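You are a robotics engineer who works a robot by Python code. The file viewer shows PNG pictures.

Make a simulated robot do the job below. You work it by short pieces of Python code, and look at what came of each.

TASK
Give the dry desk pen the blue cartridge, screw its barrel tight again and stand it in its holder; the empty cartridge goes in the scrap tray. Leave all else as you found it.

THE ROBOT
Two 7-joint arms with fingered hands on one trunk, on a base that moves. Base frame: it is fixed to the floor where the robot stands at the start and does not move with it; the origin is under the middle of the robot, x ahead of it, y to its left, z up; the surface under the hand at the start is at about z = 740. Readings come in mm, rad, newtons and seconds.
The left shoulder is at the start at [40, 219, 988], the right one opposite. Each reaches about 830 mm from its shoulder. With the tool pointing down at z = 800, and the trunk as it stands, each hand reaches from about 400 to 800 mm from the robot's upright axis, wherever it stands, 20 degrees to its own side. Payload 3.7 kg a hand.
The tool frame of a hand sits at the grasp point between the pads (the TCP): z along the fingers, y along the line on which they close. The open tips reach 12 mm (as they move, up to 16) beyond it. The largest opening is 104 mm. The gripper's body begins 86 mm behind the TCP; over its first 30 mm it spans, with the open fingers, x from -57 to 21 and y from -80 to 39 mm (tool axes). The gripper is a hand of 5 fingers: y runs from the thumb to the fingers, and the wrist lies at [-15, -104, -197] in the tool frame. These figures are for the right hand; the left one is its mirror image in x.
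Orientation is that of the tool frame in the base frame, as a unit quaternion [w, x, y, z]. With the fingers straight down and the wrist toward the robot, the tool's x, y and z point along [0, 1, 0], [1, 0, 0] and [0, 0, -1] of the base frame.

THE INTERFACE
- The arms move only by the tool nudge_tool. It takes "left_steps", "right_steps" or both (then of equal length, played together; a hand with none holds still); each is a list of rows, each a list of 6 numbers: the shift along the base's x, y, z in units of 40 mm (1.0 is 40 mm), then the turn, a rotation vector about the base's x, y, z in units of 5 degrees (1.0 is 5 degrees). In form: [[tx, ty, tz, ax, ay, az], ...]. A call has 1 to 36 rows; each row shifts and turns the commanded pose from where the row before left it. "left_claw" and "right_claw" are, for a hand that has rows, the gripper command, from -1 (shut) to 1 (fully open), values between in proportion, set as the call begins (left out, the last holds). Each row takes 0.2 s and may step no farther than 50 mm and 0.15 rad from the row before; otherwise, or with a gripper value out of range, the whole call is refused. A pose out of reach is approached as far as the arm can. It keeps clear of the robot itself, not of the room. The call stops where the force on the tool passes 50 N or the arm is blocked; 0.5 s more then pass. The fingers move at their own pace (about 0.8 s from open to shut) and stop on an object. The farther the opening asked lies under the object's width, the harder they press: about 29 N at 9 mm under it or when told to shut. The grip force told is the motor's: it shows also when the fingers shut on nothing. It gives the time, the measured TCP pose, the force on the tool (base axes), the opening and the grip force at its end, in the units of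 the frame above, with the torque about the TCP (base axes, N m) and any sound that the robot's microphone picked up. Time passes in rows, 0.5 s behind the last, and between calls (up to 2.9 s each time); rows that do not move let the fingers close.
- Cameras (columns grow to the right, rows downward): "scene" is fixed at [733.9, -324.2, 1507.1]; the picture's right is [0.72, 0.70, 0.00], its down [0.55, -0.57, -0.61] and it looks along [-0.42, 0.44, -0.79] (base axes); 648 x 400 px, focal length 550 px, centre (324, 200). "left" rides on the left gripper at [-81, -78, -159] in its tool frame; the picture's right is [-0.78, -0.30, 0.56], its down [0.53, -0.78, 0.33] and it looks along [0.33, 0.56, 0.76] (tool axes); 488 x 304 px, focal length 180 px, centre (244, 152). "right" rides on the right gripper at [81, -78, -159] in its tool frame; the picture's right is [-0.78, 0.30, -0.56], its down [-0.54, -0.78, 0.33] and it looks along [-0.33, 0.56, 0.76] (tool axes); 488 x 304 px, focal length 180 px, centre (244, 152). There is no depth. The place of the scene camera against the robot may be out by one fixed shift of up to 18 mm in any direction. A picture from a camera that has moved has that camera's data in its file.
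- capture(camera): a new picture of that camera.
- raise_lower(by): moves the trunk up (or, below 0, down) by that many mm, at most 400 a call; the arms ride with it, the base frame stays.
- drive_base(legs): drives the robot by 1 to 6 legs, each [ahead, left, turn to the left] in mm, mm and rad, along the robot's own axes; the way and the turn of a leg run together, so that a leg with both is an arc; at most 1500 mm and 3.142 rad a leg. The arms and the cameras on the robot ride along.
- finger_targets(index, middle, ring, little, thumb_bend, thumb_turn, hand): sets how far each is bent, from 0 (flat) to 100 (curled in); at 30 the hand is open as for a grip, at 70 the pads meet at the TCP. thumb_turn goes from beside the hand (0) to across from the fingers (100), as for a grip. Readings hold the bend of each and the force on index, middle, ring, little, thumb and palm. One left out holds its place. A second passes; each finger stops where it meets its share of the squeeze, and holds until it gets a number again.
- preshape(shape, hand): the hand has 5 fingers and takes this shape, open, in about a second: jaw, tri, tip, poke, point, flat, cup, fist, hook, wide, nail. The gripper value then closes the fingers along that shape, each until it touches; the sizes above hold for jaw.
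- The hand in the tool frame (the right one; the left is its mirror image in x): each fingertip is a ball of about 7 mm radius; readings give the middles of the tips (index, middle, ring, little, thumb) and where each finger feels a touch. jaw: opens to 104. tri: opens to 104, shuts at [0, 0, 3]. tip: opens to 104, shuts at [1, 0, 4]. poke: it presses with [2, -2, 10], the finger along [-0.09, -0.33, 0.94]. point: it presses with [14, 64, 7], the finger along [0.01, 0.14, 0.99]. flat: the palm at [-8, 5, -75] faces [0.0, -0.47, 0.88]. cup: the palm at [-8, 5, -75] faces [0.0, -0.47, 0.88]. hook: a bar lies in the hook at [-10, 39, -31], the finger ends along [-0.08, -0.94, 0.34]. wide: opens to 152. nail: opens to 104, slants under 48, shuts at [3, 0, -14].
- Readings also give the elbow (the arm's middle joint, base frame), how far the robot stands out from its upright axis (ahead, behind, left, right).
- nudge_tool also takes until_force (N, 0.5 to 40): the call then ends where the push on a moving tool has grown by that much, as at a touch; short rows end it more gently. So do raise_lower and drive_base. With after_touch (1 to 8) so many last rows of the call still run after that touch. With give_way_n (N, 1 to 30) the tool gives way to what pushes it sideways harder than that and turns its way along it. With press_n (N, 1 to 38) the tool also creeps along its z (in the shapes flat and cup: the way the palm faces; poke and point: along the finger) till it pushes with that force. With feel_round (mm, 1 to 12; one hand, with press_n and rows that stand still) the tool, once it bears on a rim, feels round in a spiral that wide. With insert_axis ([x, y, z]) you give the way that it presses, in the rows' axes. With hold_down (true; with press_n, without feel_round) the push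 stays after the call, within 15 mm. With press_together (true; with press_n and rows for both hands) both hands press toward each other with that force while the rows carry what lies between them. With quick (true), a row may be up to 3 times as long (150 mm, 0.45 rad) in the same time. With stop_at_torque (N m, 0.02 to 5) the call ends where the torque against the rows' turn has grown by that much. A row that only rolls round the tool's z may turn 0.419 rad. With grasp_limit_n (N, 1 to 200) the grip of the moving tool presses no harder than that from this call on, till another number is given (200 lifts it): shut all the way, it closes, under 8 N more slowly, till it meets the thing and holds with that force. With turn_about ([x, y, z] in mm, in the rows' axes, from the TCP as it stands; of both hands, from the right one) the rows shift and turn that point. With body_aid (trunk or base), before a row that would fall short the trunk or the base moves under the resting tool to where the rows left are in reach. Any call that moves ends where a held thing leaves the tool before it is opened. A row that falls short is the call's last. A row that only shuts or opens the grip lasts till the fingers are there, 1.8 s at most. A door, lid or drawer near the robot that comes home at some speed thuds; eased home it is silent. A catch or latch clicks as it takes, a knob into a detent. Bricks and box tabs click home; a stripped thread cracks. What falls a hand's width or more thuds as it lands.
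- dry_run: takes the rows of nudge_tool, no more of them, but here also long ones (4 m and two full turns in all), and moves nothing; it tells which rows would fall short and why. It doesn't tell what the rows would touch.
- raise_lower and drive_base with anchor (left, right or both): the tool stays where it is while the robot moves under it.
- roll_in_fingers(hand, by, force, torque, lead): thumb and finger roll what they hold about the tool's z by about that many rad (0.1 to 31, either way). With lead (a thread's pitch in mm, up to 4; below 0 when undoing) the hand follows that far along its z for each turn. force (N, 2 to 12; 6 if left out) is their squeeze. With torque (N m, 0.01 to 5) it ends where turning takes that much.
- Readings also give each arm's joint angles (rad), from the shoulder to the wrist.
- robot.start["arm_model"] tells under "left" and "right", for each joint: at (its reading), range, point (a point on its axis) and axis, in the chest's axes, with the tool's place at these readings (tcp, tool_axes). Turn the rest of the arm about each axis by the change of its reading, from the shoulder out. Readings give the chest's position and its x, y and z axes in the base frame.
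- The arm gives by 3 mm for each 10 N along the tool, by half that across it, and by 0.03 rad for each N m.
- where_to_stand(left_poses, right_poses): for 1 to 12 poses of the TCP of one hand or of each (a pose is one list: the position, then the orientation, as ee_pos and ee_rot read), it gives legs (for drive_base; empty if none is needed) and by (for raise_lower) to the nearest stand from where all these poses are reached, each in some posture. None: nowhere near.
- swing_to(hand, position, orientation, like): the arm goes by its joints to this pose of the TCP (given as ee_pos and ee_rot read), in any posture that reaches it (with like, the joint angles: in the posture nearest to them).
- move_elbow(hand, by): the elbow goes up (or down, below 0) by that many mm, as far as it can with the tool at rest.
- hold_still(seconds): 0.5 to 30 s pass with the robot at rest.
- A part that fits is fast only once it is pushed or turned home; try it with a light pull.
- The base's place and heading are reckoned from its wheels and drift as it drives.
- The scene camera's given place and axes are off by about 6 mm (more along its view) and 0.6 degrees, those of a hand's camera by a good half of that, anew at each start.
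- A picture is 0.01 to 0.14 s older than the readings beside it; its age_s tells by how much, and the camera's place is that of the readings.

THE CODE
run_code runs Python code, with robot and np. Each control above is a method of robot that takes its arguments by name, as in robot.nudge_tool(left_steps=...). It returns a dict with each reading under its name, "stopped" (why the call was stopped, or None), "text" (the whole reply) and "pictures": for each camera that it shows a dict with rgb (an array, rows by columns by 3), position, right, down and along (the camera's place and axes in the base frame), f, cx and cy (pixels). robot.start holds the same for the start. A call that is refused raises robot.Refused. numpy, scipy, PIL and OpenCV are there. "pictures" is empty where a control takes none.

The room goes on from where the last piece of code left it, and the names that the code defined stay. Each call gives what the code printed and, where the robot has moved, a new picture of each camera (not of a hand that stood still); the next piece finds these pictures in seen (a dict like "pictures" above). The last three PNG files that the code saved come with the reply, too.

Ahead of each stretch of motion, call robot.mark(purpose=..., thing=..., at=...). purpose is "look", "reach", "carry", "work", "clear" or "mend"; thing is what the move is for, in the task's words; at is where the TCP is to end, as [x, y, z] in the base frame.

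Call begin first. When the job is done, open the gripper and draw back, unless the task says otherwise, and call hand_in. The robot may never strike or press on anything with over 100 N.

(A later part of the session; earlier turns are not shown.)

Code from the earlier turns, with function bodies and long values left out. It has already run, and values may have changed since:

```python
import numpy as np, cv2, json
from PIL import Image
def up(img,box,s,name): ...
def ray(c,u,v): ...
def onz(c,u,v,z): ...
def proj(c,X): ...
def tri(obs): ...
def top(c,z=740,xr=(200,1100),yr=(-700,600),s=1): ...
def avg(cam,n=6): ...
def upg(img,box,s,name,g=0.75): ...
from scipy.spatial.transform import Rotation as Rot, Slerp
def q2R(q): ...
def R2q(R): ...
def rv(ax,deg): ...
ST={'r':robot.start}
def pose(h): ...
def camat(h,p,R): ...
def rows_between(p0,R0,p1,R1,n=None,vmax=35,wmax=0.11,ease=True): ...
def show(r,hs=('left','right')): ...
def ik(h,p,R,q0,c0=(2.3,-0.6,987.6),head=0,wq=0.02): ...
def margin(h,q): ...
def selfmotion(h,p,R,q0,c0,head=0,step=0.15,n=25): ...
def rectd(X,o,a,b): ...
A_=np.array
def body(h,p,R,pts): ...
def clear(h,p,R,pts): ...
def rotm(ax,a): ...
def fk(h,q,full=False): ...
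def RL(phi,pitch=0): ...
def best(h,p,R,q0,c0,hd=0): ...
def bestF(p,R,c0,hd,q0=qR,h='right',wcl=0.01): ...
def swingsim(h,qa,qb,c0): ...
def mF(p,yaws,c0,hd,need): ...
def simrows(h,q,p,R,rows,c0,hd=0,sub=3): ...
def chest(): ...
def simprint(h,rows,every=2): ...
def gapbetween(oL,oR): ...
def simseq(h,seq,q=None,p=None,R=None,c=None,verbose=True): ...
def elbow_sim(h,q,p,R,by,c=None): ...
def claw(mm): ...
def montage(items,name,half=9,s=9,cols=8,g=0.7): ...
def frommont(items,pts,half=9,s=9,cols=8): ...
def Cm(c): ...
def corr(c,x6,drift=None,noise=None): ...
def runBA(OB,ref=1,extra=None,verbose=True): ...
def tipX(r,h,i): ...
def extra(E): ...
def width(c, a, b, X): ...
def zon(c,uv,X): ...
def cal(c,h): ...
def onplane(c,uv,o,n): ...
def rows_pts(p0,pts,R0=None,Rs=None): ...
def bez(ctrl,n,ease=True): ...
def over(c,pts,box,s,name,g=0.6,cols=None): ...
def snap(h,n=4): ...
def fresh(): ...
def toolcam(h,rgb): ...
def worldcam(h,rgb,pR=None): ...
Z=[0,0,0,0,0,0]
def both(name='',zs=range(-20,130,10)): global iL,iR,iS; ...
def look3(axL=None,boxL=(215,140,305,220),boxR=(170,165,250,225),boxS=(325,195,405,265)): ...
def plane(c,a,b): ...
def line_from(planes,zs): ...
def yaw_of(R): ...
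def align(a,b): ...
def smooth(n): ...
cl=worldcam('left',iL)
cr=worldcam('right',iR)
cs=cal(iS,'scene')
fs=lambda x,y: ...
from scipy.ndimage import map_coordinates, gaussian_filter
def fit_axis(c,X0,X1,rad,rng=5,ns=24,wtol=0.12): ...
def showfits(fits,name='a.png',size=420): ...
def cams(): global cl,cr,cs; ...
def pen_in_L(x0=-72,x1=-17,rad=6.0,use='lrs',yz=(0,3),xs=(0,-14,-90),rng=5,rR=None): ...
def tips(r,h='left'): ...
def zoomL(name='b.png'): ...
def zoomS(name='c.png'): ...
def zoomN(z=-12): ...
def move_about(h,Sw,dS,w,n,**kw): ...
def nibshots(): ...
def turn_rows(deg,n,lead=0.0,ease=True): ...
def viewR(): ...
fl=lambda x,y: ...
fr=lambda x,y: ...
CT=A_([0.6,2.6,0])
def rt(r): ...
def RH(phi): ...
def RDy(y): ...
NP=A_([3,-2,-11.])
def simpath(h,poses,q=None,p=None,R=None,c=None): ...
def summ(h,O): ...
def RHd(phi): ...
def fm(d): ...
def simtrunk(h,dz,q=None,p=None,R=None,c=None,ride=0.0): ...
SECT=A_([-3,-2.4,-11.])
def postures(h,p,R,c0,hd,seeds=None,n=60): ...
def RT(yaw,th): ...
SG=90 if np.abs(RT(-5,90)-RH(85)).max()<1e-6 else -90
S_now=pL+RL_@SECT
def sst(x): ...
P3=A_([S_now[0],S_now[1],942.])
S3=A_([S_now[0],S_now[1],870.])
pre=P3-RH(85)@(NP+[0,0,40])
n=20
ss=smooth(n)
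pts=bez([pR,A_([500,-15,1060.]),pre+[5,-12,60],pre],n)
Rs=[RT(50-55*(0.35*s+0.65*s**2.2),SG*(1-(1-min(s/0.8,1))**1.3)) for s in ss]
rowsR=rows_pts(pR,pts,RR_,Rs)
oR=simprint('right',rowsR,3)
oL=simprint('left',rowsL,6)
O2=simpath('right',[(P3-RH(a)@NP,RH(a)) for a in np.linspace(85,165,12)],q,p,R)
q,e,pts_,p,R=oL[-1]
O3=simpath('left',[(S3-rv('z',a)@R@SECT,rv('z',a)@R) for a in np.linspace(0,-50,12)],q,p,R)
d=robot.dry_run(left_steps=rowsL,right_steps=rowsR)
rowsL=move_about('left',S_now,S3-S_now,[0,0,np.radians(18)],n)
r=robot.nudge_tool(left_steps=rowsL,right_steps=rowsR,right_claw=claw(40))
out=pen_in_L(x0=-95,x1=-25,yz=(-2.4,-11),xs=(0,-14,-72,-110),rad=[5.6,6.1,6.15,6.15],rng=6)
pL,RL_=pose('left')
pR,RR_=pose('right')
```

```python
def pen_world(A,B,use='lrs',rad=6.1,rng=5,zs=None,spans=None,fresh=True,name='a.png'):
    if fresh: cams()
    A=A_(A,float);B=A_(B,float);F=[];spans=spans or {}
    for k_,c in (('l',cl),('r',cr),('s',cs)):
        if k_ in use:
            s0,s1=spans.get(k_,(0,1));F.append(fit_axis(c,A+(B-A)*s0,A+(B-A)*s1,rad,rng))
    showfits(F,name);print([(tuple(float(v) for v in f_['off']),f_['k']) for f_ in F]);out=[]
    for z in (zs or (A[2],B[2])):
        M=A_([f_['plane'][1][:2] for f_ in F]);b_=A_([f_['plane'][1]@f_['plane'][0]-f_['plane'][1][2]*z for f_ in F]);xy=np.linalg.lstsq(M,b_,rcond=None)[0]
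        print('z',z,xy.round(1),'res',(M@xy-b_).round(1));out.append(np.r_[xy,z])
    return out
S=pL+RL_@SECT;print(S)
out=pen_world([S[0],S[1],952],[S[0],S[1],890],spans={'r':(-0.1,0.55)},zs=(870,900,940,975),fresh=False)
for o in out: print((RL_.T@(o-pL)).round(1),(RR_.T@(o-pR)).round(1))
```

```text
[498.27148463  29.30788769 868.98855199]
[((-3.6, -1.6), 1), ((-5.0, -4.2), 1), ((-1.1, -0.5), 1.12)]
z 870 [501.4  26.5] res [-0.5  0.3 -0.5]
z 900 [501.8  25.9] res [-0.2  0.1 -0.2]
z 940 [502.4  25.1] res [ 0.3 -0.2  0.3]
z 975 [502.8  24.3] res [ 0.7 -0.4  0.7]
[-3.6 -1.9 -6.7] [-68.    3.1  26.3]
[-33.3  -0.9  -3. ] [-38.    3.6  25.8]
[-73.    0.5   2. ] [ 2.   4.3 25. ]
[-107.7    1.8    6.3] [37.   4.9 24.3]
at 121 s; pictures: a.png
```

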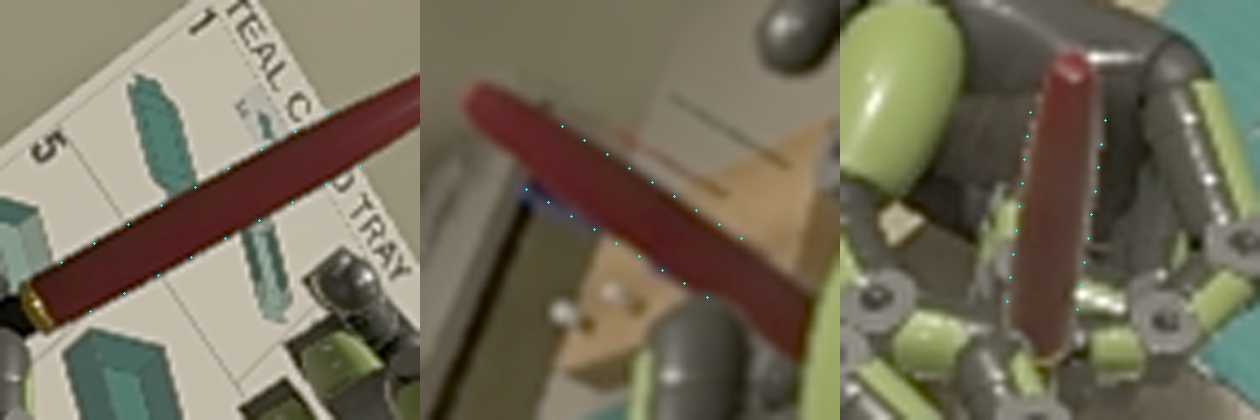

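```python
def fit_red(c,A,B,hw=14,ns=20,fn=None):
    img=np.sqrt(c['rgb'].astype(float));red=img[...,0]-0.5*(img[...,1]+img[...,2]) if fn is None else fn(img)
    Xs=A_(A,float)+(A_(B,float)-A)*np.linspace(0,1,ns)[:,None];uv=proj(c,Xs);d=uv[-1]-uv[0];d/=np.linalg.norm(d);nrm=A_([-d[1],d[0]])
    ss=np.arange(-hw,hw+.01,0.1);C=[];Wd=[]
    for u in uv:
        Pq=u+ss[:,None]*nrm;pr=map_coordinates(red,[Pq[:,1]-.5,Pq[:,0]-.5],order=1,mode='nearest')
        j=np.argmax(gaussian_filter(pr,15)-0.002*np.abs(ss)**2);pk=pr[j];
        th=lambda bg:(0.5*pk+0.5*min(bg,0.6*pk))
        a=j
        while a>0 and pr[a]>th(pr[max(a-22,0)]): a-=1
        b=j
        while b<len(ss)-1 and pr[b]>th(pr[min(b+22,len(ss)-1)]): b+=1
        C.append((ss[a]+ss[b])/2);Wd.append((ss[b]-ss[a])/2)
    C=A_(C);Wd=A_(Wd);t=(uv-uv[0])@d;ok=np.abs(Wd-np.median(Wd))<0.8
    for it in range(3):
        k=np.polyfit(t[ok],C[ok],1);ok=ok&(np.abs(C-np.polyval(k,t))<max(0.5,2*np.std((C-np.polyval(k,t))[ok])))
    a=uv[0]+nrm*np.polyval(k,t[0]);b=uv[-1]+nrm*np.polyval(k,t[-1]);w=np.median(Wd)
    return dict(a=a,b=b,off=(round(np.polyval(k,t[0]),1),round(np.polyval(k,t[-1]),1)),k=(round(float(w),1),int(ok.sum())),plane=plane(c,a,b),c=c,hw=(w,w),n=nrm)
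def solve_xy(F,zs):
    out=[]
    for z in zs:
        M=A_([f_['plane'][1][:2] for f_ in F]);b_=A_([f_['plane'][1]@f_['plane'][0]-f_['plane'][1][2]*z for f_ in F]);xy=np.linalg.lstsq(M,b_,rcond=None)[0]
        print('z',z,xy.round(1),'res',(M@xy-b_).round(1));out.append(np.r_[xy,z])
    return out
def pen_red(xy,spans,zs,fresh=True,name='a.png'):
    if fresh: cams()
    F=[fit_red({'l':cl,'r':cr,'s':cs}[k_],A_([*xy,v[0]]),A_([*xy,v[1]])) for k_,v in spans.items()]
    showfits(F,name);print([(tuple(float(v) for v in f_['off']),f_['k'],f_['plane'][1].round(2).tolist()) for f_ in F]);return solve_xy(F,zs),F
out,F=pen_red((501,26),dict(l=(960,888),r=(968,915),s=(960,895)),(870,900,940,975),fresh=False)
for o in out: print((RL_.T@(o-pL)).round(1),(RR_.T@(o-pR)).round(1))
solve_xy([F[0],F[1]],(870,940));solve_xy([F[0],F[2]],(870,940));solve_xy([F[2],F[1]],(870,940))
zoomN(-11)
```

```text
[((-1.6, 0.7), (6.4, 15), [0.36, 0.93, 0.03]), ((-2.8, -0.3), (4.4, 16), [-0.87, 0.5, 0.05]), ((-0.1, 0.1), (4.2, 20), [-0.81, -0.59, 0.0])]
z 870 [499.6  27.6] res [-0.1  0.1 -0.1]
z 900 [500.7  26.3] res [-0.1  0.1 -0.1]
z 940 [502.1  24.6] res [-0.1  0.1 -0.1]
z 975 [503.4  23.1] res [-0.1  0.  -0.1]
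[-3.8 -2.5 -8.8] [-68.    1.2  27.3]
[-33.5  -1.4  -4.1] [-38.    2.4  26.1]
[-73.    0.    2.2] [ 2.   4.1 24.5]
[-107.6    1.3    7.6] [37.   5.5 23.1]
z 870 [499.7  27.7] res [0. 0.]
z 940 [502.2  24.6] res [ 0. -0.]
z 870 [499.2  27.9] res [ 0. -0.]
z 940 [501.9  24.8] res [ 0. -0.]
z 870 [499.6  27.4] res [0. 0.]
z 940 [502.1  24.4] res [0. 0.]
at 121 s; pictures: a.png, b.png, c.png
```

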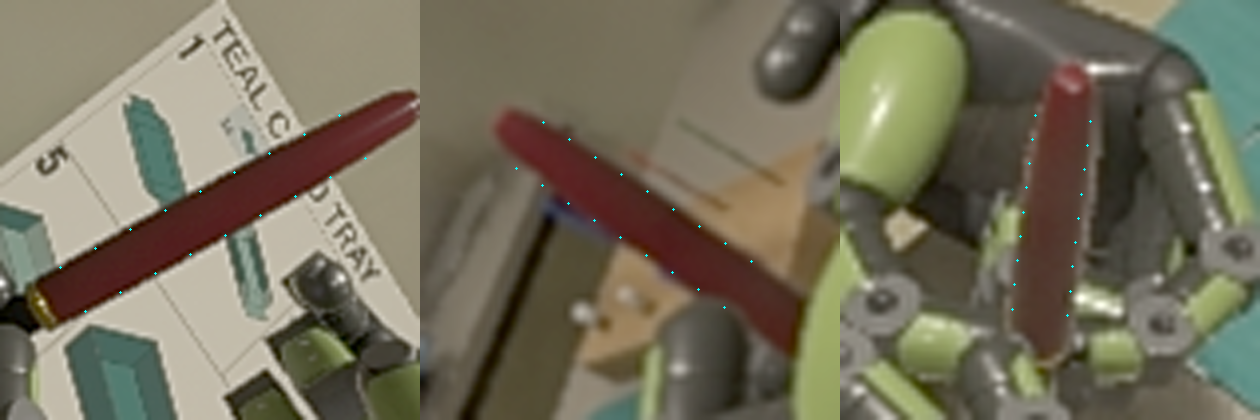

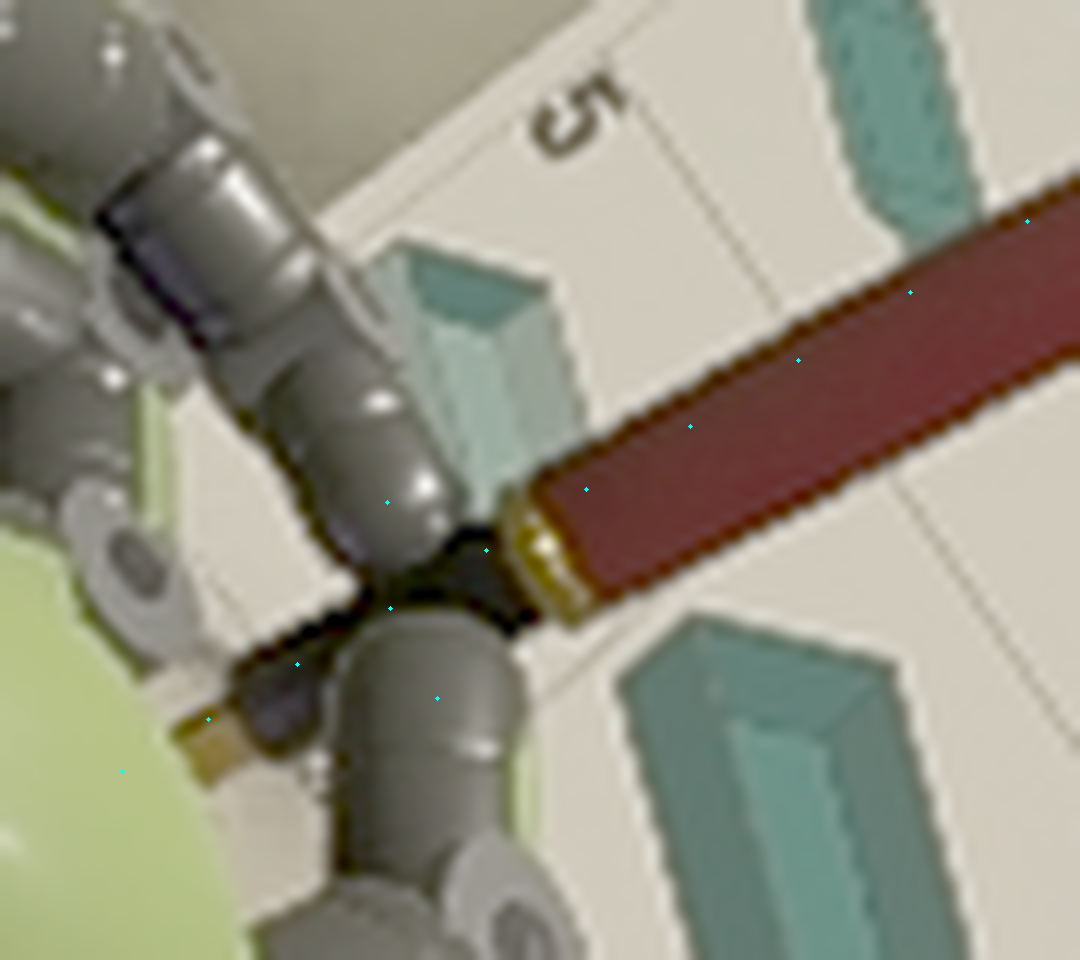

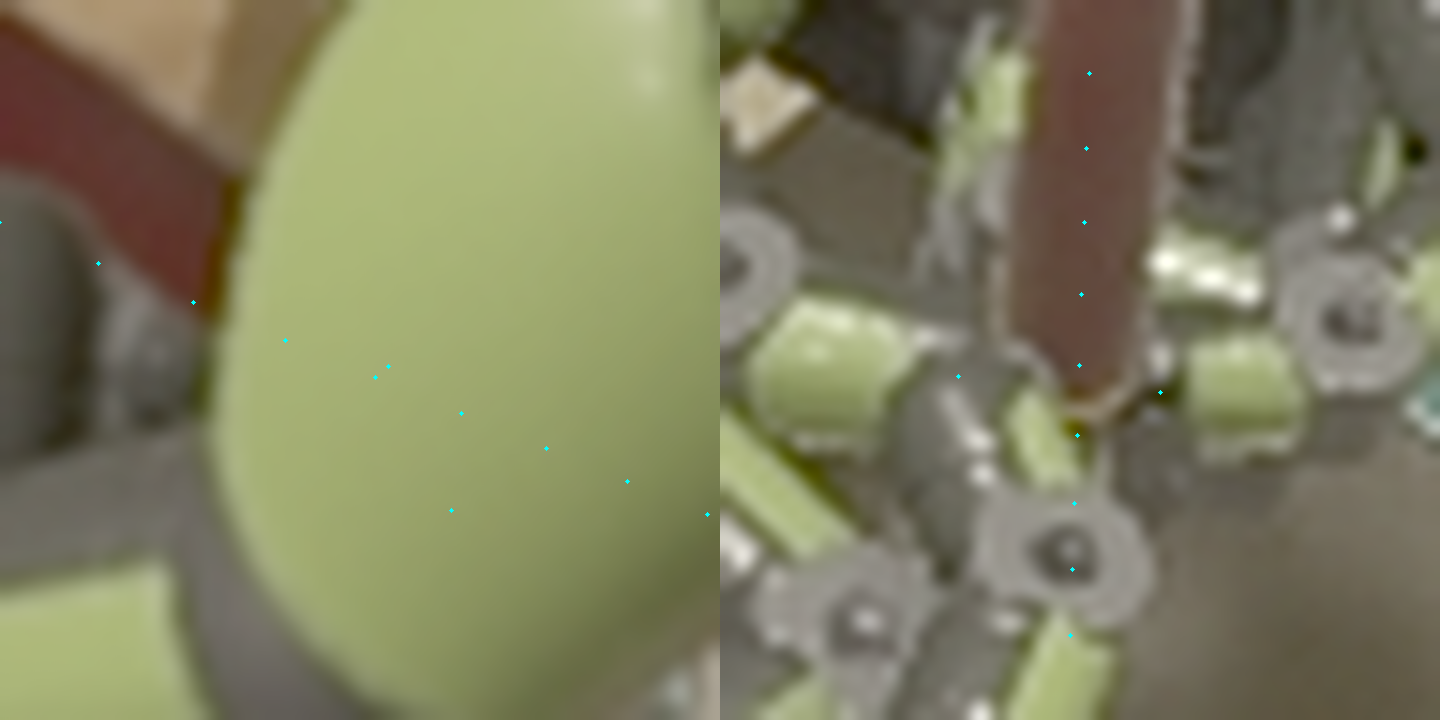

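```python
pL,RL_=pose('left');pR,RR_=pose('right')
Sw=out[0].copy();Sw[2]=869.5;ax=out[3]-out[0];ax/=np.linalg.norm(ax)
SECT=RL_.T@(Sw-pL);AXL=RL_.T@ax;print(SECT,AXL)
w=align(ax,A_([0,0,1.]))
dR=A_([1,0.02,0.07]);dR/=np.linalg.norm(dR)
TILT=Rot.from_rotvec(align(dR,A_([1.,0,0]))).as_matrix()
def RHt(phi): return RH(phi)@TILT
print(RHt(85).T@[0,0,1])
NP=A_([2.5,-1.5,-11.]);P3=A_([Sw[0],Sw[1],941.])
tg=P3-RHt(85)@NP;print(tg)
rowsR=rows_between(pR,RR_,tg,RHt(85),n=6);rowsL=move_about('left',Sw,[0,0,0],w,6)
robot.mark(purpose="reach",thing="barrel of the desk pen",at=[float(v) for v in tg.round()])
r=robot.nudge_tool(left_steps=rowsL,right_steps=rowsR,right_claw=claw(32));show(r);tips(r);tips(r,'right')
out,F=pen_red(Sw[:2],dict(l=(925,886),r=(972,945),s=(965,895)),(870,941,975))
pL,RL_=pose('left');pR,RR_=pose('right')
for o in out: print((RL_.T@(o-pL)).round(1),(RR_.T@(o-pR)).round(1))
```

```text
[-3.29904402 -2.54239988 -8.80164384] [-0.98713335  0.0366334   0.15564624]
[0.99736049 0.01994721 0.06981523]
[502.11884632  38.57898875 939.30448717]
t 122.2 stopped None
left pos [506.7, 21.2, 868.4] rot [0.701, 0.277, 0.589, -0.291] F [0.1, -0.3, -0.3] T [0.01, 0.02, 0.02] gap 2.3 gf 24.7 ff [24.1, 0.0, 0.0, 0.0, 25.5, 0.0]
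right pos [502.4, 37.1, 941.4] rot [-0.489, 0.5, 0.466, 0.541] F [-0.2, -0.2, -0.4] T [0.01, 0.02, 0.02] gap 31.6 gf 0.1 ff [0.0, 0.0, 0.0, 0.1, 0.0, 0.0]
   left_touch [[-1.4, 3.2, -9.9], None, None, None, [-2.5, -6.8, -9.6]]
   left joints allow a turn about the tool's z of [1.047, -0.698]
   right joints allow a turn about the tool's z of [0.698, 0.0]
left tips [[-3.8, 6.9, -12.9], [8.2, -2.4, -58.0], [-3.8, -11.3, -14.7]] touch [[-1.4, 3.2, -9.9], None, None, None, [-2.5, -6.8, -9.6]] ff [24.1, 0.0, 0.0, 0.0, 25.5, 0.0] gap 2.3
right tips [[1.8, 23.4, -12.8], [2.0, -23.5, -14.9]] touch None ff [0.0, 0.0, 0.0, 0.1, 0.0, 0.0] gap 31.6
[((-2.4, -1.8), (6.5, 13), [0.37, 0.93, 0.01]), ((-1.7, -1.2), (5.0, 19), [-0.85, 0.53, 0.01]), ((0.7, -2.9), (3.9, 14), [-0.75, -0.66, -0.07])]
z 870 [502.   28.4] res [ 3.1 -1.5  3.1]
z 941 [500.6  25.8] res [ 1.1 -0.5  1.2]
z 975 [499.9  24.6] res [ 0.2 -0.1  0.2]
[-2.8  1.5 -8.1] [-70.7  -0.7 -13.3]
[-72.9   2.    3.6] [  0.4  -0.8 -11.4]
[-106.4    2.2    9.2] [ 34.4  -0.9 -10.5]
at 122 s; pictures: scene, right, left, a.png
```

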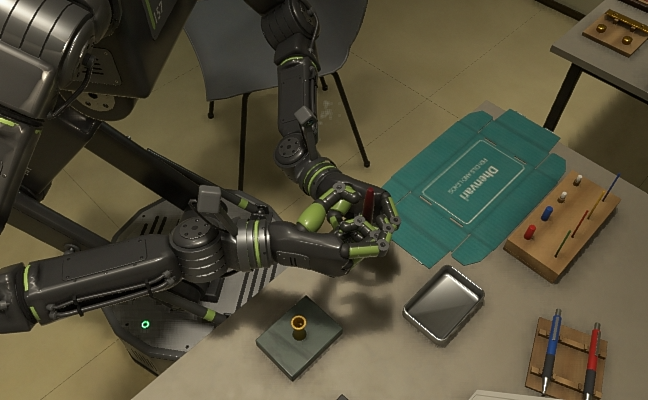

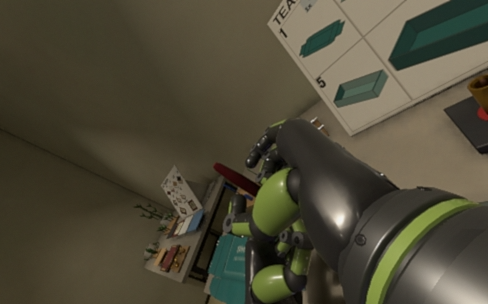

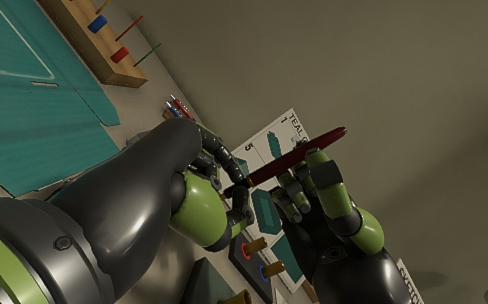

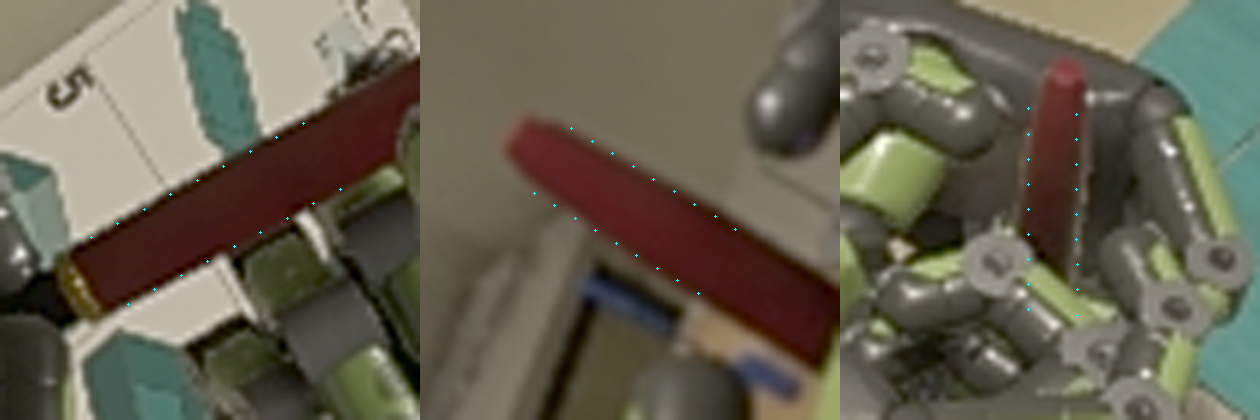

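```python
out=solve_xy(F[:2],(870,941,975))
for o in out: print((RL_.T@(o-pL)).round(1),(RR_.T@(o-pR)).round(1))
b=RR_.T@(out[1]-pR)
if abs(b[1]+1.5)<2.5 and abs(b[2]+11)<2.5:
    robot.mark(purpose="reach",thing="barrel of the desk pen",at=[float(v) for v in pR.round()])
    r=robot.nudge_tool(right_steps=[Z]*3,right_claw=-1,grasp_limit_n=25);show(r);tips(r);tips(r,'right')
    out,F=pen_red(Sw[:2],dict(l=(925,886),r=(972,945)),(870,941,975))
    pL,RL_=pose('left');pR,RR_=pose('right')
    for o in out: print((RL_.T@(o-pL)).round(1),(RR_.T@(o-pR)).round(1))
```

```text
z 870 [499.   26.3] res [-0. -0.]
z 941 [499.5  25.1] res [-0. -0.]
z 975 [499.7  24.5] res [-0. -0.]
[-3.  -2.2 -8.6] [-70.5  -3.6 -15.7]
[-73.    0.6   3.4] [  0.4  -1.9 -12.3]
[-106.5    1.9    9.2] [ 34.4  -1.1 -10.6]
t 124.5 stopped None
left pos [507.0, 21.4, 868.7] rot [0.702, 0.276, 0.589, -0.291] F [-0.1, -0.2, 1.7] T [0.03, 0.0, -0.02] gap 2.2 gf 24.8 ff [25.0, 0.0, 0.1, 0.0, 25.4, 0.1]
right pos [502.5, 36.6, 941.8] rot [-0.489, 0.5, 0.466, 0.541] F [-0.1, -0.9, -0.2] T [0.02, 0.02, 0.0] gap 4.9 gf 25.1 ff [20.8, 0.0, 0.0, 0.1, 20.4, 0.1]
   left_mean force [0.02, 0.12, 0.03]
   left_touch [[-2.4, 2.6, -9.9], None, None, None, [-1.8, -6.4, -9.3]]
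   right_mean force [0.08, -0.18, 0.1]
   right_touch [[-0.1, 3.8, -7.9], None, None, None, [-0.2, -9.6, -8.5]]
   right joints allow a turn about the tool's z of [0.698, 0.0]
left tips [[-3.8, 6.9, -12.9], [8.2, -2.4, -58.0], [-3.8, -11.3, -14.7]] touch [[-2.4, 2.6, -9.9], None, None, None, [-1.8, -6.4, -9.3]] ff [25.0, 0.0, 0.1, 0.0, 25.4, 0.1] gap 2.2
right tips [[4.2, 9.1, -13.4], [3.2, -13.5, -13.6]] touch [[-0.1, 3.8, -7.9], None, None, None, [-0.2, -9.6, -8.5]] ff [20.8, 0.0, 0.0, 0.1, 20.4, 0.1] gap 4.9
[((-1.7, -1.2), (6.7, 20), [0.36, 0.93, 0.01]), ((-0.3, -0.4), (4.7, 13), [-0.86, 0.52, -0.0])]
z 870 [499.7  26.5] res [-0.  0.]
z 941 [499.1  26. ] res [-0.  0.]
z 975 [498.8  25.7] res [-0.  0.]
[-2.7 -1.8 -8.4] [-70.9  -3.  -14.9]
[-72.8   0.6   2.6] [ -0.1  -2.5 -10.9]
[-106.4    1.7    7.8] [33.9 -2.2 -9. ]
at 125 s; pictures: scene, right, a.png
```

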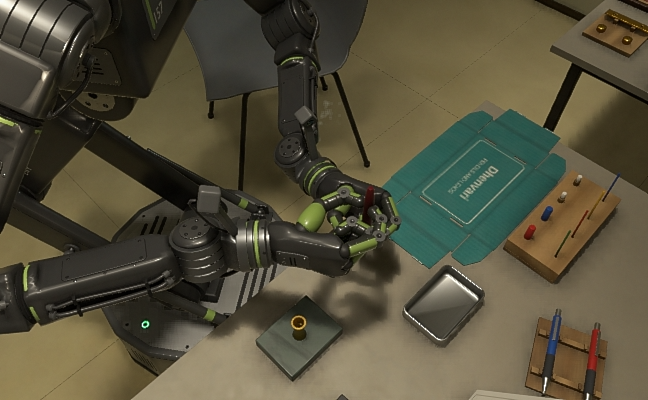

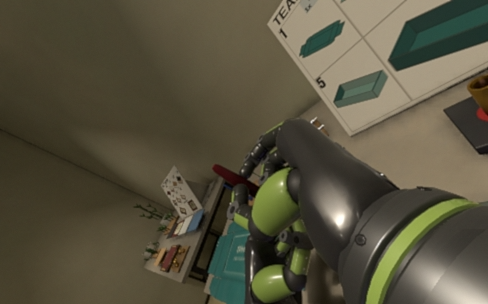

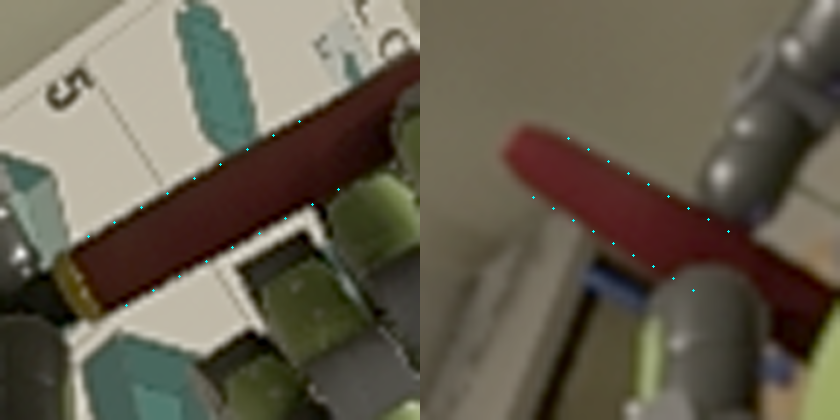

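```python
AXW=A_([499.4,26.3,900.])
def tq(r,ax=None):
    ax=AXW if ax is None else ax;o=[]
    for h in ('left','right'):
        o.append(round(float(r[h+'_torque'][2]+np.cross((A_(r[h+'_ee_pos'])-ax)/1000,r[h+'_contact_force'])[2]),3))
    return o
def tqm(n=8):
    v=[]
    for i in range(n):
        r=robot.capture(camera='left')
        if 'left_torque' not in r: return None
        v.append(tq(r))
    return A_(v).mean(0).round(3),A_(v).std(0).round(3)
def rep(r):
    ST['r']=r;print('t',r['time_s'],r['stopped'],'Tax',tq(r),'FL',r['left_contact_force'],'FR',r['right_contact_force'],{k:r[k] for k in r if 'sound' in k or 'heard' in k})
    for h in ('left','right'):
        f=A_(r[h+'_fingertips']);t=r.get(h+'_touch');print('  ',h[0],f[[0,4]].tolist(),t and [t[0],t[4]],A_(r[h+'_finger forces'])[[0,4]].tolist(),r[h+'_finger_gap'])
def twist(aR,aL,n,dzR=0,**kw):
    rR=move_about('right',AXW,[0,0,dzR],[0,0,np.radians(aR)],n);rL=move_about('left',AXW,[0,0,0],[0,0,np.radians(aL)],n)
    return robot.nudge_tool(left_steps=rL,right_steps=rR,**kw)
print(tqm(5))
N0=nibshots()
robot.mark(purpose="work",thing="barrel of the desk pen",at=[float(v) for v in (P3-RHt(160)@NP).round()])
r=twist(32,-14,9);rep(r);print(tqm(5));print(r['left_joint angles'],r['right_joint angles'])
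N1=nibshots();Image.fromarray(np.vstack([N0,N1])).save('a.png')
```

```text
None
t 126.9 None Tax [-0.007, -0.038] FL [0.0, 0.4, 0.8] FR [0.6, 0.6, 0.2] {}
   l [[-3.8, 6.9, -12.9], [-3.8, -11.3, -14.7]] [[-1.9, 2.8, -10.1], [-1.7, -7.2, -9.1]] [23.9, 24.0] 1.2
   r [[3.4, 7.7, -14.0], [2.9, -13.2, -13.9]] [[1.7, 4.6, -7.8], [1.3, -8.7, -8.9]] [22.1, 22.0] 3.9
None
[0.81, 0.009, -1.585, 1.281, 1.573, 0.482, 0.906] [-0.239, 0.684, 0.264, 1.895, 2.206, -0.759, 0.215]
at 127 s; pictures: scene, right, left, a.png
```

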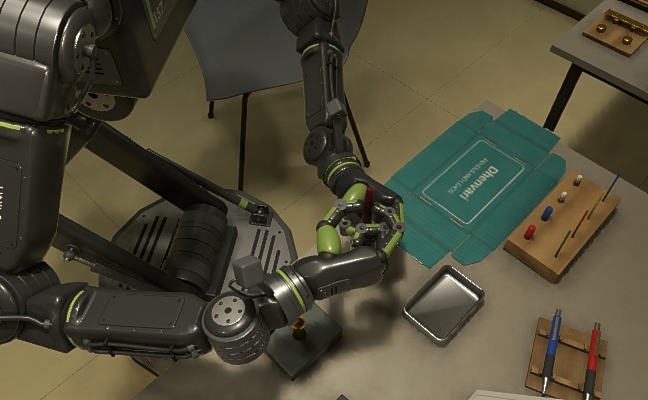

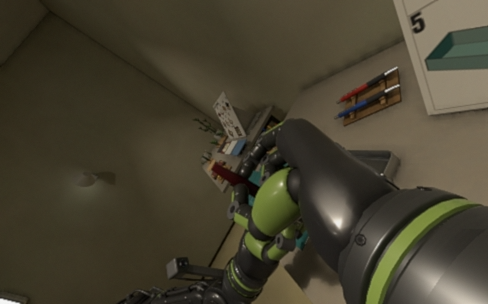

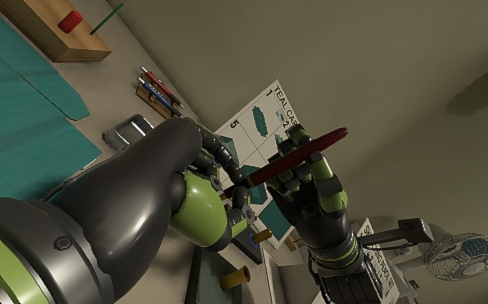

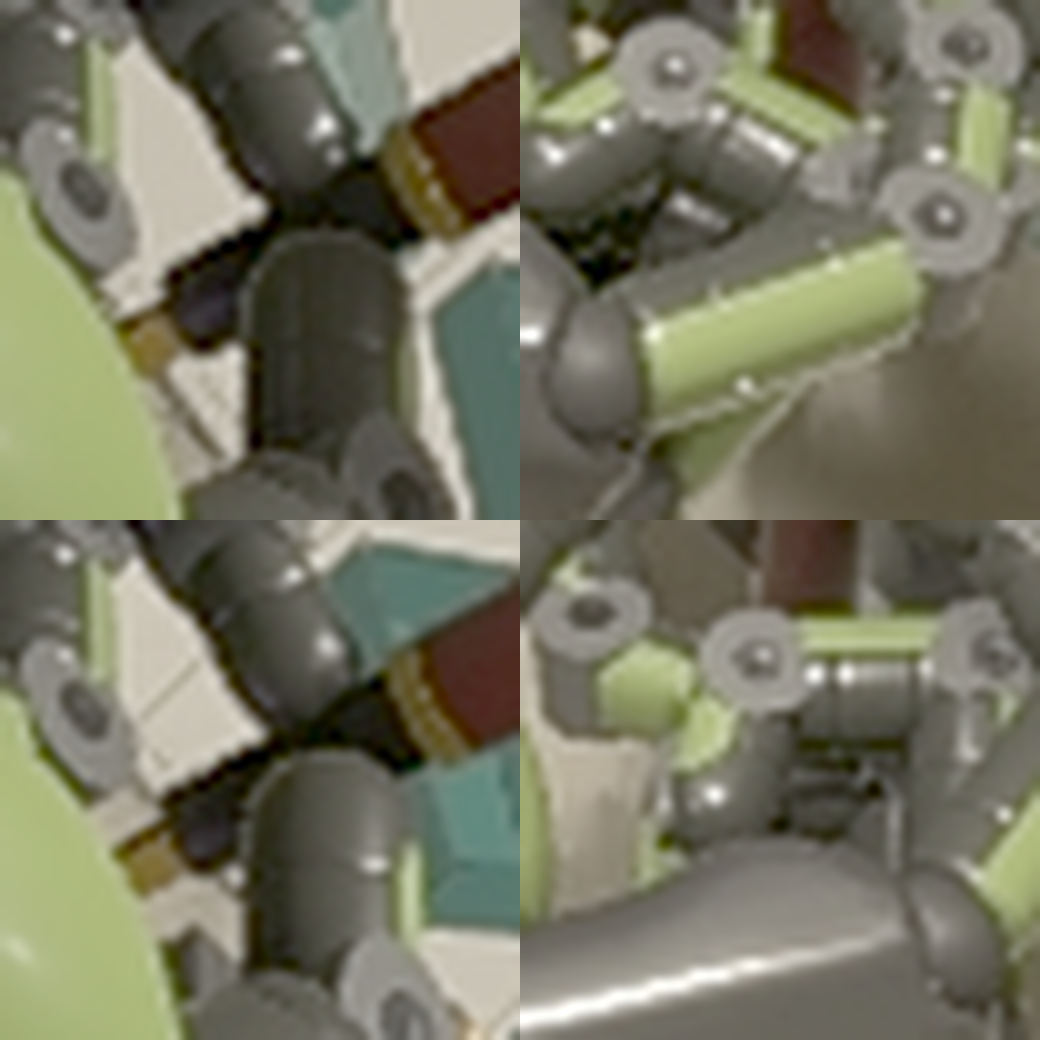

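```python
rR=move_about('right',AXW,[0,0,0.3],[0,0,np.radians(40)],10);rL=move_about('left',AXW,[0,0,0],[0,0,np.radians(-16)],10)
oR=simprint('right',rR,5);oL=simprint('left',rL,5)
r=robot.nudge_tool(left_steps=rL,right_steps=rR);rep(r);print(r['left_joint angles'],r['right_joint angles'],r['right_elbow'],r['left_elbow'])
N2=nibshots();Image.fromarray(np.hstack([N0[:,:520],N1[:,:520],N2[:,:520]])).save('a.png')
```

```text
0 [496.  37. 941.] [-0.21  0.69  0.25  1.85  2.23 -0.82  0.2 ] m 0.63 e 0.0 elb [ 255. -341.  875.] wr [ 501. -184.  910.] cl 78 low 835
5 [492.  35. 941.] [ 0.11  0.76  0.06  1.53  2.35 -1.27  0.14] m 0.51 e 0.0 elb [ 324. -308.  890.] wr [ 581. -168.  911.] cl 58 low 838
9 [490.  33. 941.] [ 0.35  0.74 -0.1   1.29  2.37 -1.58  0.11] m 0.43 e 0.0 elb [ 366. -270.  902.] wr [ 628. -140.  911.] cl 65 low 842
0 [506.  22. 868.] [ 0.83  0.01 -1.6   1.26  1.54  0.48  0.96] m 0.41 e 0.0 elb [106. 322. 900.] wr [325. 144. 820.] cl 191 low 780
5 [505.  21. 868.] [ 0.99 -0.01 -1.78  1.17  1.33  0.54  1.39] m 0.39 e 0.0 elb [132. 334. 937.] wr [345. 170. 820.] cl 186 low 762
9 [504.  20. 868.] [ 1.08 -0.05 -1.91  1.09  1.21  0.62  1.66] m 0.35 e 0.0 elb [150. 333. 960.] wr [361. 185. 820.] cl 183 low 762
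t 130.1 None Tax [0.001, -0.001] FL [-1.0, -0.6, 3.1] FR [0.6, -0.4, 0.2] {}
   l [[-3.8, 6.9, -12.9], [-1.0, -10.8, -14.9]] [[-1.3, 3.7, -8.8], [-3.6, -6.9, -9.0]] [24.0, 23.9] 1.0
   r [[4.2, 9.0, -13.0], [2.6, -12.8, -15.4]] [[1.3, 4.2, -8.0], [0.4, -7.6, -9.8]] [22.5, 22.9] 3.9
[1.035, -0.035, -1.833, 1.093, 1.114, 0.583, 1.682] [0.347, 0.735, -0.089, 1.306, 2.36, -1.578, 0.119] [362.5, -269.5, 898.8] [141.8, 332.1, 951.8]
at 130 s; pictures: scene, right, left, a.png
```

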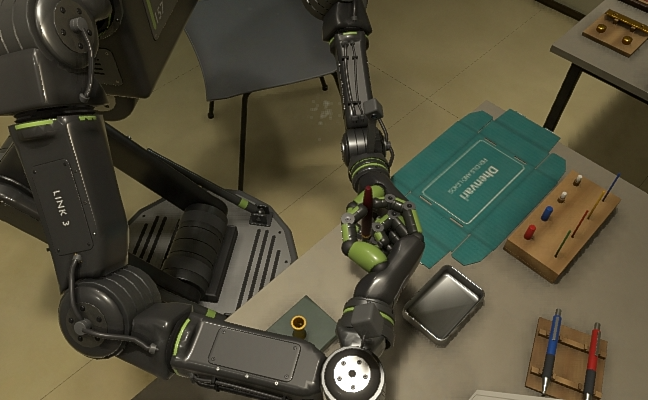

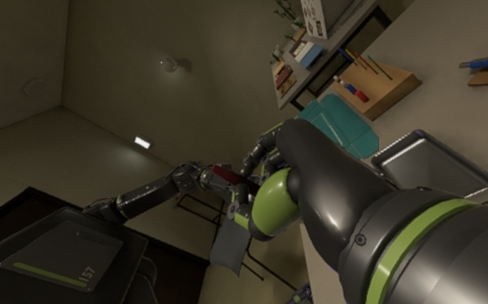

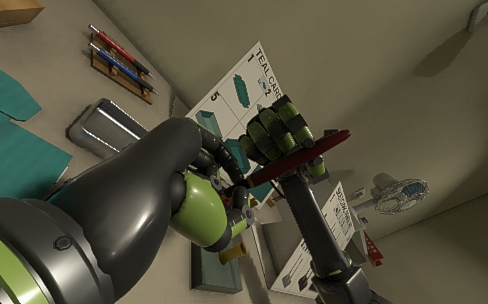

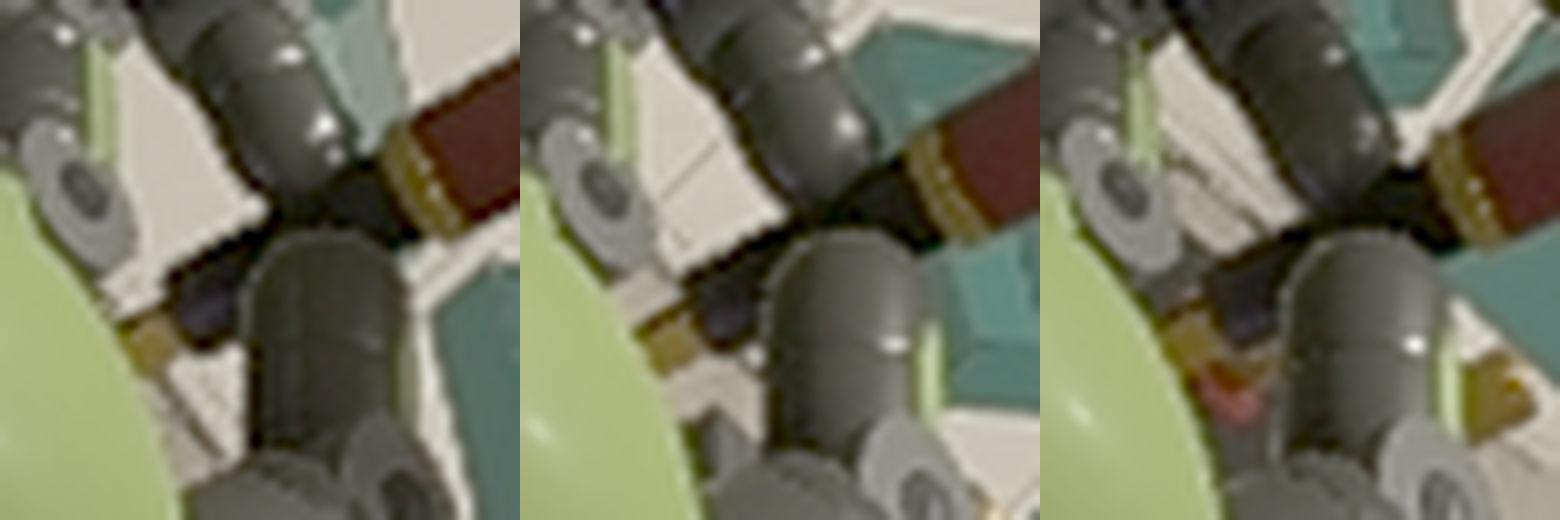

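```python
pR,RR_=pose('right');c0,hd=chest()
PV=A_([499.4,26.3,941.])
def vpose(y,z=941,ax=None): 
    ax=AXW if ax is None else ax;R=RDy(y);return A_([ax[0],ax[1],z])-R@CT,R
print(CT)
O1=simpath('right',[(pR+[0,0,45],RR_),(A_([500,20,1015.]),RT(60,45)),(A_([500,26,1015.]),RDy(50))]);print(fm(summ('right',O1)))
q,e,pts,p,R=O1[-1]
for y0,y1 in [(10,170),(0,170),(-15,170),(20,180)]:
    O2=simpath('right',[vpose(25,990),vpose(y0)],q,p,R);q2,e,pts,p2,R2=O2[-1];print(y0,y1,fm(summ('right',O2)))
    for k in range(2):
        O3=simpath('right',[vpose(a) for a in np.linspace(y0,y1,12)[1:]],q2,p2,R2);q2,e,pts,p2,R2=O3[-1];print('   ',fm(summ('right',O3)))
        O3=simpath('right',[vpose(a) for a in np.linspace(y1,y0,12)[1:]],q2,p2,R2);q2,e,pts,p2,R2=O3[-1];print('   ',fm(summ('right',O3)))
```

```text
[0.6 2.6 0. ]
{'m': 0.31, 'e': 0.0, 'cl': 68.0, 'low': 846.0, 'elb': [432.0, -304.0, 1044.0], 'q': [0.96, 1.1, -0.45, 2.2, 1.27, -1.66, 0.58]}
10 170 {'m': 0.04, 'e': 0.0, 'cl': 111.0, 'low': 919.0, 'elb': [437.0, -268.0, 1009.0], 'q': [0.9, 0.96, -0.69, 2.33, 0.78, -1.97, 1.32]}
    {'m': 0.0, 'e': 0.0, 'cl': 112.0, 'low': 919.0, 'elb': [465.0, -217.0, 1049.0], 'q': [1.21, 0.85, -0.92, 1.46, 1.97, -2.01, -1.6]}
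    {'m': 0.05, 'e': 0.0, 'cl': 120.0, 'low': 919.0, 'elb': [444.0, -284.0, 1052.0], 'q': [1.1, 1.06, -0.95, 2.33, 0.88, -1.85, 1.44]}
    {'m': 0.0, 'e': 0.0, 'cl': 120.0, 'low': 919.0, 'elb': [465.0, -218.0, 1050.0], 'q': [1.21, 0.85, -0.93, 1.46, 1.97, -2.0, -1.6]}
    {'m': 0.05, 'e': 0.0, 'cl': 120.0, 'low': 919.0, 'elb': [444.0, -285.0, 1053.0], 'q': [1.11, 1.06, -0.96, 2.33, 0.88, -1.85, 1.44]}
0 170 {'m': 0.0, 'e': 0.0, 'cl': 113.0, 'low': 919.0, 'elb': [451.0, -261.0, 1043.0], 'q': [1.11, 0.98, -0.95, 2.3, 0.84, -2.01, 1.59]}
    {'m': 0.0, 'e': 0.0, 'cl': 119.0, 'low': 919.0, 'elb': [465.0, -217.0, 1049.0], 'q': [1.2, 0.85, -0.92, 1.46, 1.97, -2.01, -1.6]}
    {'m': 0.01, 'e': 0.0, 'cl': 119.0, 'low': 919.0, 'elb': [451.0, -262.0, 1046.0], 'q': [1.12, 0.99, -0.97, 2.3, 0.85, -2.0, 1.59]}
    {'m': 0.0, 'e': 0.0, 'cl': 120.0, 'low': 919.0, 'elb': [465.0, -218.0, 1050.0], 'q': [1.21, 0.85, -0.93, 1.46, 1.97, -2.0, -1.6]}
    {'m': 0.01, 'e': 0.0, 'cl': 119.0, 'low': 919.0, 'elb': [452.0, -262.0, 1047.0], 'q': [1.13, 0.99, -0.98, 2.3, 0.85, -2.0, 1.6]}
-15 170 {'m': 0.0, 'e': 0.0, 'cl': 114.0, 'low': 919.0, 'elb': [466.0, -243.0, 1104.0], 'q': [1.49, 0.96, -1.39, 2.24, 1.02, -2.01, 1.99]}
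    {'m': 0.06, 'e': 0.0, 'cl': 138.0, 'low': 919.0, 'elb': [468.0, -232.0, 1098.0], 'q': [1.45, 0.92, -1.33, 1.46, 2.13, -1.84, -1.69]}
    {'m': 0.01, 'e': 0.0, 'cl': 138.0, 'low': 919.0, 'elb': [466.0, -243.0, 1106.0], 'q': [1.5, 0.96, -1.4, 2.24, 1.02, -2.0, 1.99]}
    {'m': 0.07, 'e': 0.0, 'cl': 138.0, 'low': 919.0, 'elb': [468.0, -232.0, 1099.0], 'q': [1.46, 0.92, -1.34, 1.46, 2.14, -1.84, -1.69]}
    {'m': 0.01, 'e': 0.0, 'cl': 138.0, 'low': 919.0, 'elb': [466.0, -244.0, 1107.0], 'q': [1.51, 0.96, -1.41, 2.24, 1.02, -2.0, 2.0]}
20 180 {'m': 0.13, 'e': 0.0, 'cl': 117.0, 'low': 919.0, 'elb': [430.0, -290.0, 1015.0], 'q': [0.85, 1.03, -0.64, 2.33, 0.85, -1.82, 1.16]}
    {'m': 0.0, 'e': 0.0, 'cl': 112.0, 'low': 919.0, 'elb': [471.0, -211.0, 1076.0], 'q': [1.35, 0.84, -1.15, 1.42, 2.03, -2.01, -1.78]}
    {'m': 0.04, 'e': 0.0, 'cl': 128.0, 'low': 919.0, 'elb': [435.0, -312.0, 1088.0], 'q': [1.29, 1.19, -1.17, 2.33, 0.96, -1.61, 1.33]}
    {'m': 0.0, 'e': 0.0, 'cl': 129.0, 'low': 919.0, 'elb': [471.0, -211.0, 1076.0], 'q': [1.35, 0.85, -1.15, 1.42, 2.04, -2.0, -1.78]}
    {'m': 0.05, 'e': 0.0, 'cl': 129.0, 'low': 919.0, 'elb': [435.0, -313.0, 1089.0], 'q': [1.3, 1.19, -1.18, 2.33, 0.96, -1.6, 1.33]}
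at 130 s; pictures: none, as the robot has not moved
```

```python
pR,RR_=pose('right');n=17;ss=smooth(n)
end=A_([499,22,1014.])
pts=bez([pR,pR+[6,-3,55],A_([500,22,1012.]),end],n)
R_a=[RT(67-32*s**1.5,SG*(1-sst((s-0.05)/0.95)*0.5-0.5*s)) for s in ss]
E0=Rot.from_matrix(RR_@RT(67,SG).T).as_rotvec();print(np.degrees(E0))
Rs=[Rot.from_rotvec(E0*(1-s)).as_matrix()@Rk for s,Rk in zip(ss,R_a)]
rowsR=[Z]+rows_pts(pR,pts,RR_,Rs);print(np.linalg.norm(A_(rowsR)[:,3:],axis=1).max())
oR=simprint('right',rowsR,3)
d=robot.dry_run(right_steps=rowsR);print(d['text'])
if 'every row is in reach' in d['text'] and np.linalg.norm(A_(rowsR)[:,3:],axis=1).max()<1.7:
    robot.mark(purpose="reach",thing="barrel of the desk pen",at=[499.,24.,941.])
    r=robot.nudge_tool(right_steps=rowsR,right_claw=claw(44));rep(r)
    r=robot.preshape(shape='tri',hand='right');show(r);print(r['right_joint angles'],r['right_elbow'])
    out,F=pen_red(AXW[:2],dict(l=(960,888),s=(960,895)),(870,941,975))
```

```text
[ 2.60258974  3.44096741 -0.27181184]
1.8317697930341412
0 [490.  34. 941.] [ 0.35  0.73 -0.09  1.29  2.36 -1.58  0.11] m 0.42 e 0.0 elb [ 365. -268.  901.] wr [ 628. -139.  910.] cl 66 low 841
3 [491.  33. 951.] [ 0.35  0.79 -0.08  1.37  2.3  -1.53  0.12] m 0.47 e 0.0 elb [ 369. -281.  913.] wr [ 627. -145.  945.] cl 65 low 853
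6 [493.  32. 965.] [ 0.34  0.92 -0.05  1.58  2.15 -1.41  0.15] m 0.6 e 0.0 elb [ 375. -312.  942.] wr [ 608. -152. 1018.] cl 73 low 882
9 [495.  30. 981.] [ 0.36  1.12 -0.05  1.87  1.87 -1.26  0.31] m 0.64 e 0.0 elb [ 381. -348.  994.] wr [ 555. -142. 1111.] cl 120 low 934
12 [497.  27. 996.] [ 0.63  1.22 -0.24  2.12  1.48 -1.35  0.62] m 0.39 e 0.0 elb [ 400. -349. 1037.] wr [ 484. -105. 1176.] cl 154 low 974
15 [ 499.   24. 1008.] [ 0.91  1.11 -0.44  2.24  1.21 -1.67  0.81] m 0.28 e 0.0 elb [ 428. -310. 1042.] wr [ 437.  -66. 1204.] cl 132 low 982
17 [ 499.   22. 1014.] [ 1.01  1.06 -0.51  2.26  1.13 -1.8   0.87] m 0.21 e 0.0 elb [ 439. -291. 1045.] wr [ 422.  -50. 1211.] cl 125 low 985
every row is in reach
right fingertips at the last pose, as now bent (base frame): [[504.0, 30.0, 1026.0], [501.0, 13.0, 1071.0], [509.0, -2.0, 1078.0], [515.0, -12.0, 1084.0], [487.0, 16.0, 1028.0]]
at 130 s; pictures: scene
```

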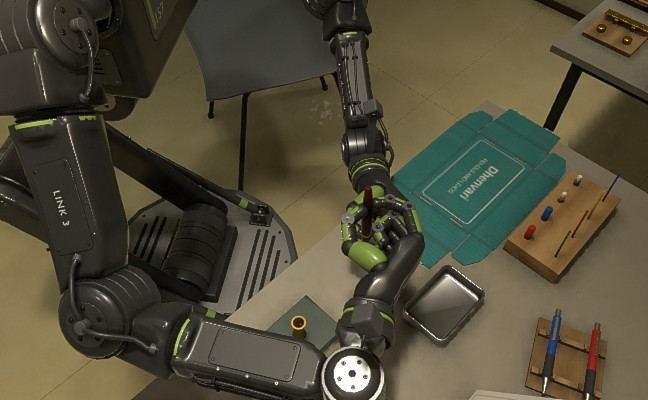

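```python
n=20;ss=smooth(n)
pts=bez([pR,pR+[6,-3,55],A_([500,22,1012.]),end],n)
R_a=[RT(67-32*s**1.5,SG*(1-sst((s-0.05)/0.95)*0.5-0.5*s)) for s in ss]
Rs=[Rot.from_rotvec(E0*(1-s)).as_matrix()@Rk for s,Rk in zip(ss,R_a)]
rowsR=[Z]+rows_pts(pR,pts,RR_,Rs);print(np.linalg.norm(A_(rowsR)[:,3:],axis=1).max())
robot.mark(purpose="reach",thing="barrel of the desk pen",at=[499.,24.,941.])
r=robot.nudge_tool(right_steps=rowsR,right_claw=claw(44));rep(r)
r=robot.preshape(shape='tri',hand='right');show(r);print(r['right_joint angles'],r['right_elbow'])
out,F=pen_red(AXW[:2],dict(l=(960,888),s=(960,895)),(870,941,975))
```

```text
1.5612863018177592
t 135.5 None Tax [-0.014, 0.007] FL [0.0, -0.7, -0.6] FR [-0.6, -0.9, 0.2] {}
   l [[-3.8, 6.9, -12.9], [-2.8, -10.6, -15.5]] [[-2.2, 2.8, -10.1], [-1.7, -7.4, -8.9]] [23.3, 23.0] 0.9
   r [[0.9, 30.2, -13.5], [1.7, -29.8, -15.2]] None [0.1, 0.0] 44.3
t 136.4 stopped None
left pos [504.9, 20.5, 869.3] rot [0.602, 0.416, 0.5, -0.464] F [0.3, -0.2, 0.4] T [0.03, 0.04, -0.02] gap 0.9 gf 25.0 ff [23.4, 0.0, 0.0, 0.1, 23.1, 0.0]
right pos [499.9, 21.6, 1013.4] rot [0.002, 0.464, 0.886, -0.002] F [0.3, -0.1, 0.4] T [-0.01, 0.0, -0.01] gap 95.6 gf 0.1 ff [0.1, 0.1, 0.1, 0.1, 0.0, 0.0]
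   left_touch [[-2.4, 3.2, -10.5], None, None, None, [-2.2, -6.5, -8.7]]
[1.023, 1.058, -0.517, 2.265, 1.136, -1.813, 0.876] [438.0, -287.6, 1045.6]
[((-1.2, -0.8), (4.5, 16), [0.79, 0.61, 0.0]), ((-0.5, -2.0), (4.3, 20), [-0.78, -0.63, -0.03])]
z 870 [365.5 197.8] res [-0.  0.]
z 941 [429.6 114.8] res [-0.  0.]
z 975 [460.2  75. ] res [-0.  0.]
at 145 s; pictures: scene, right, a.png
```

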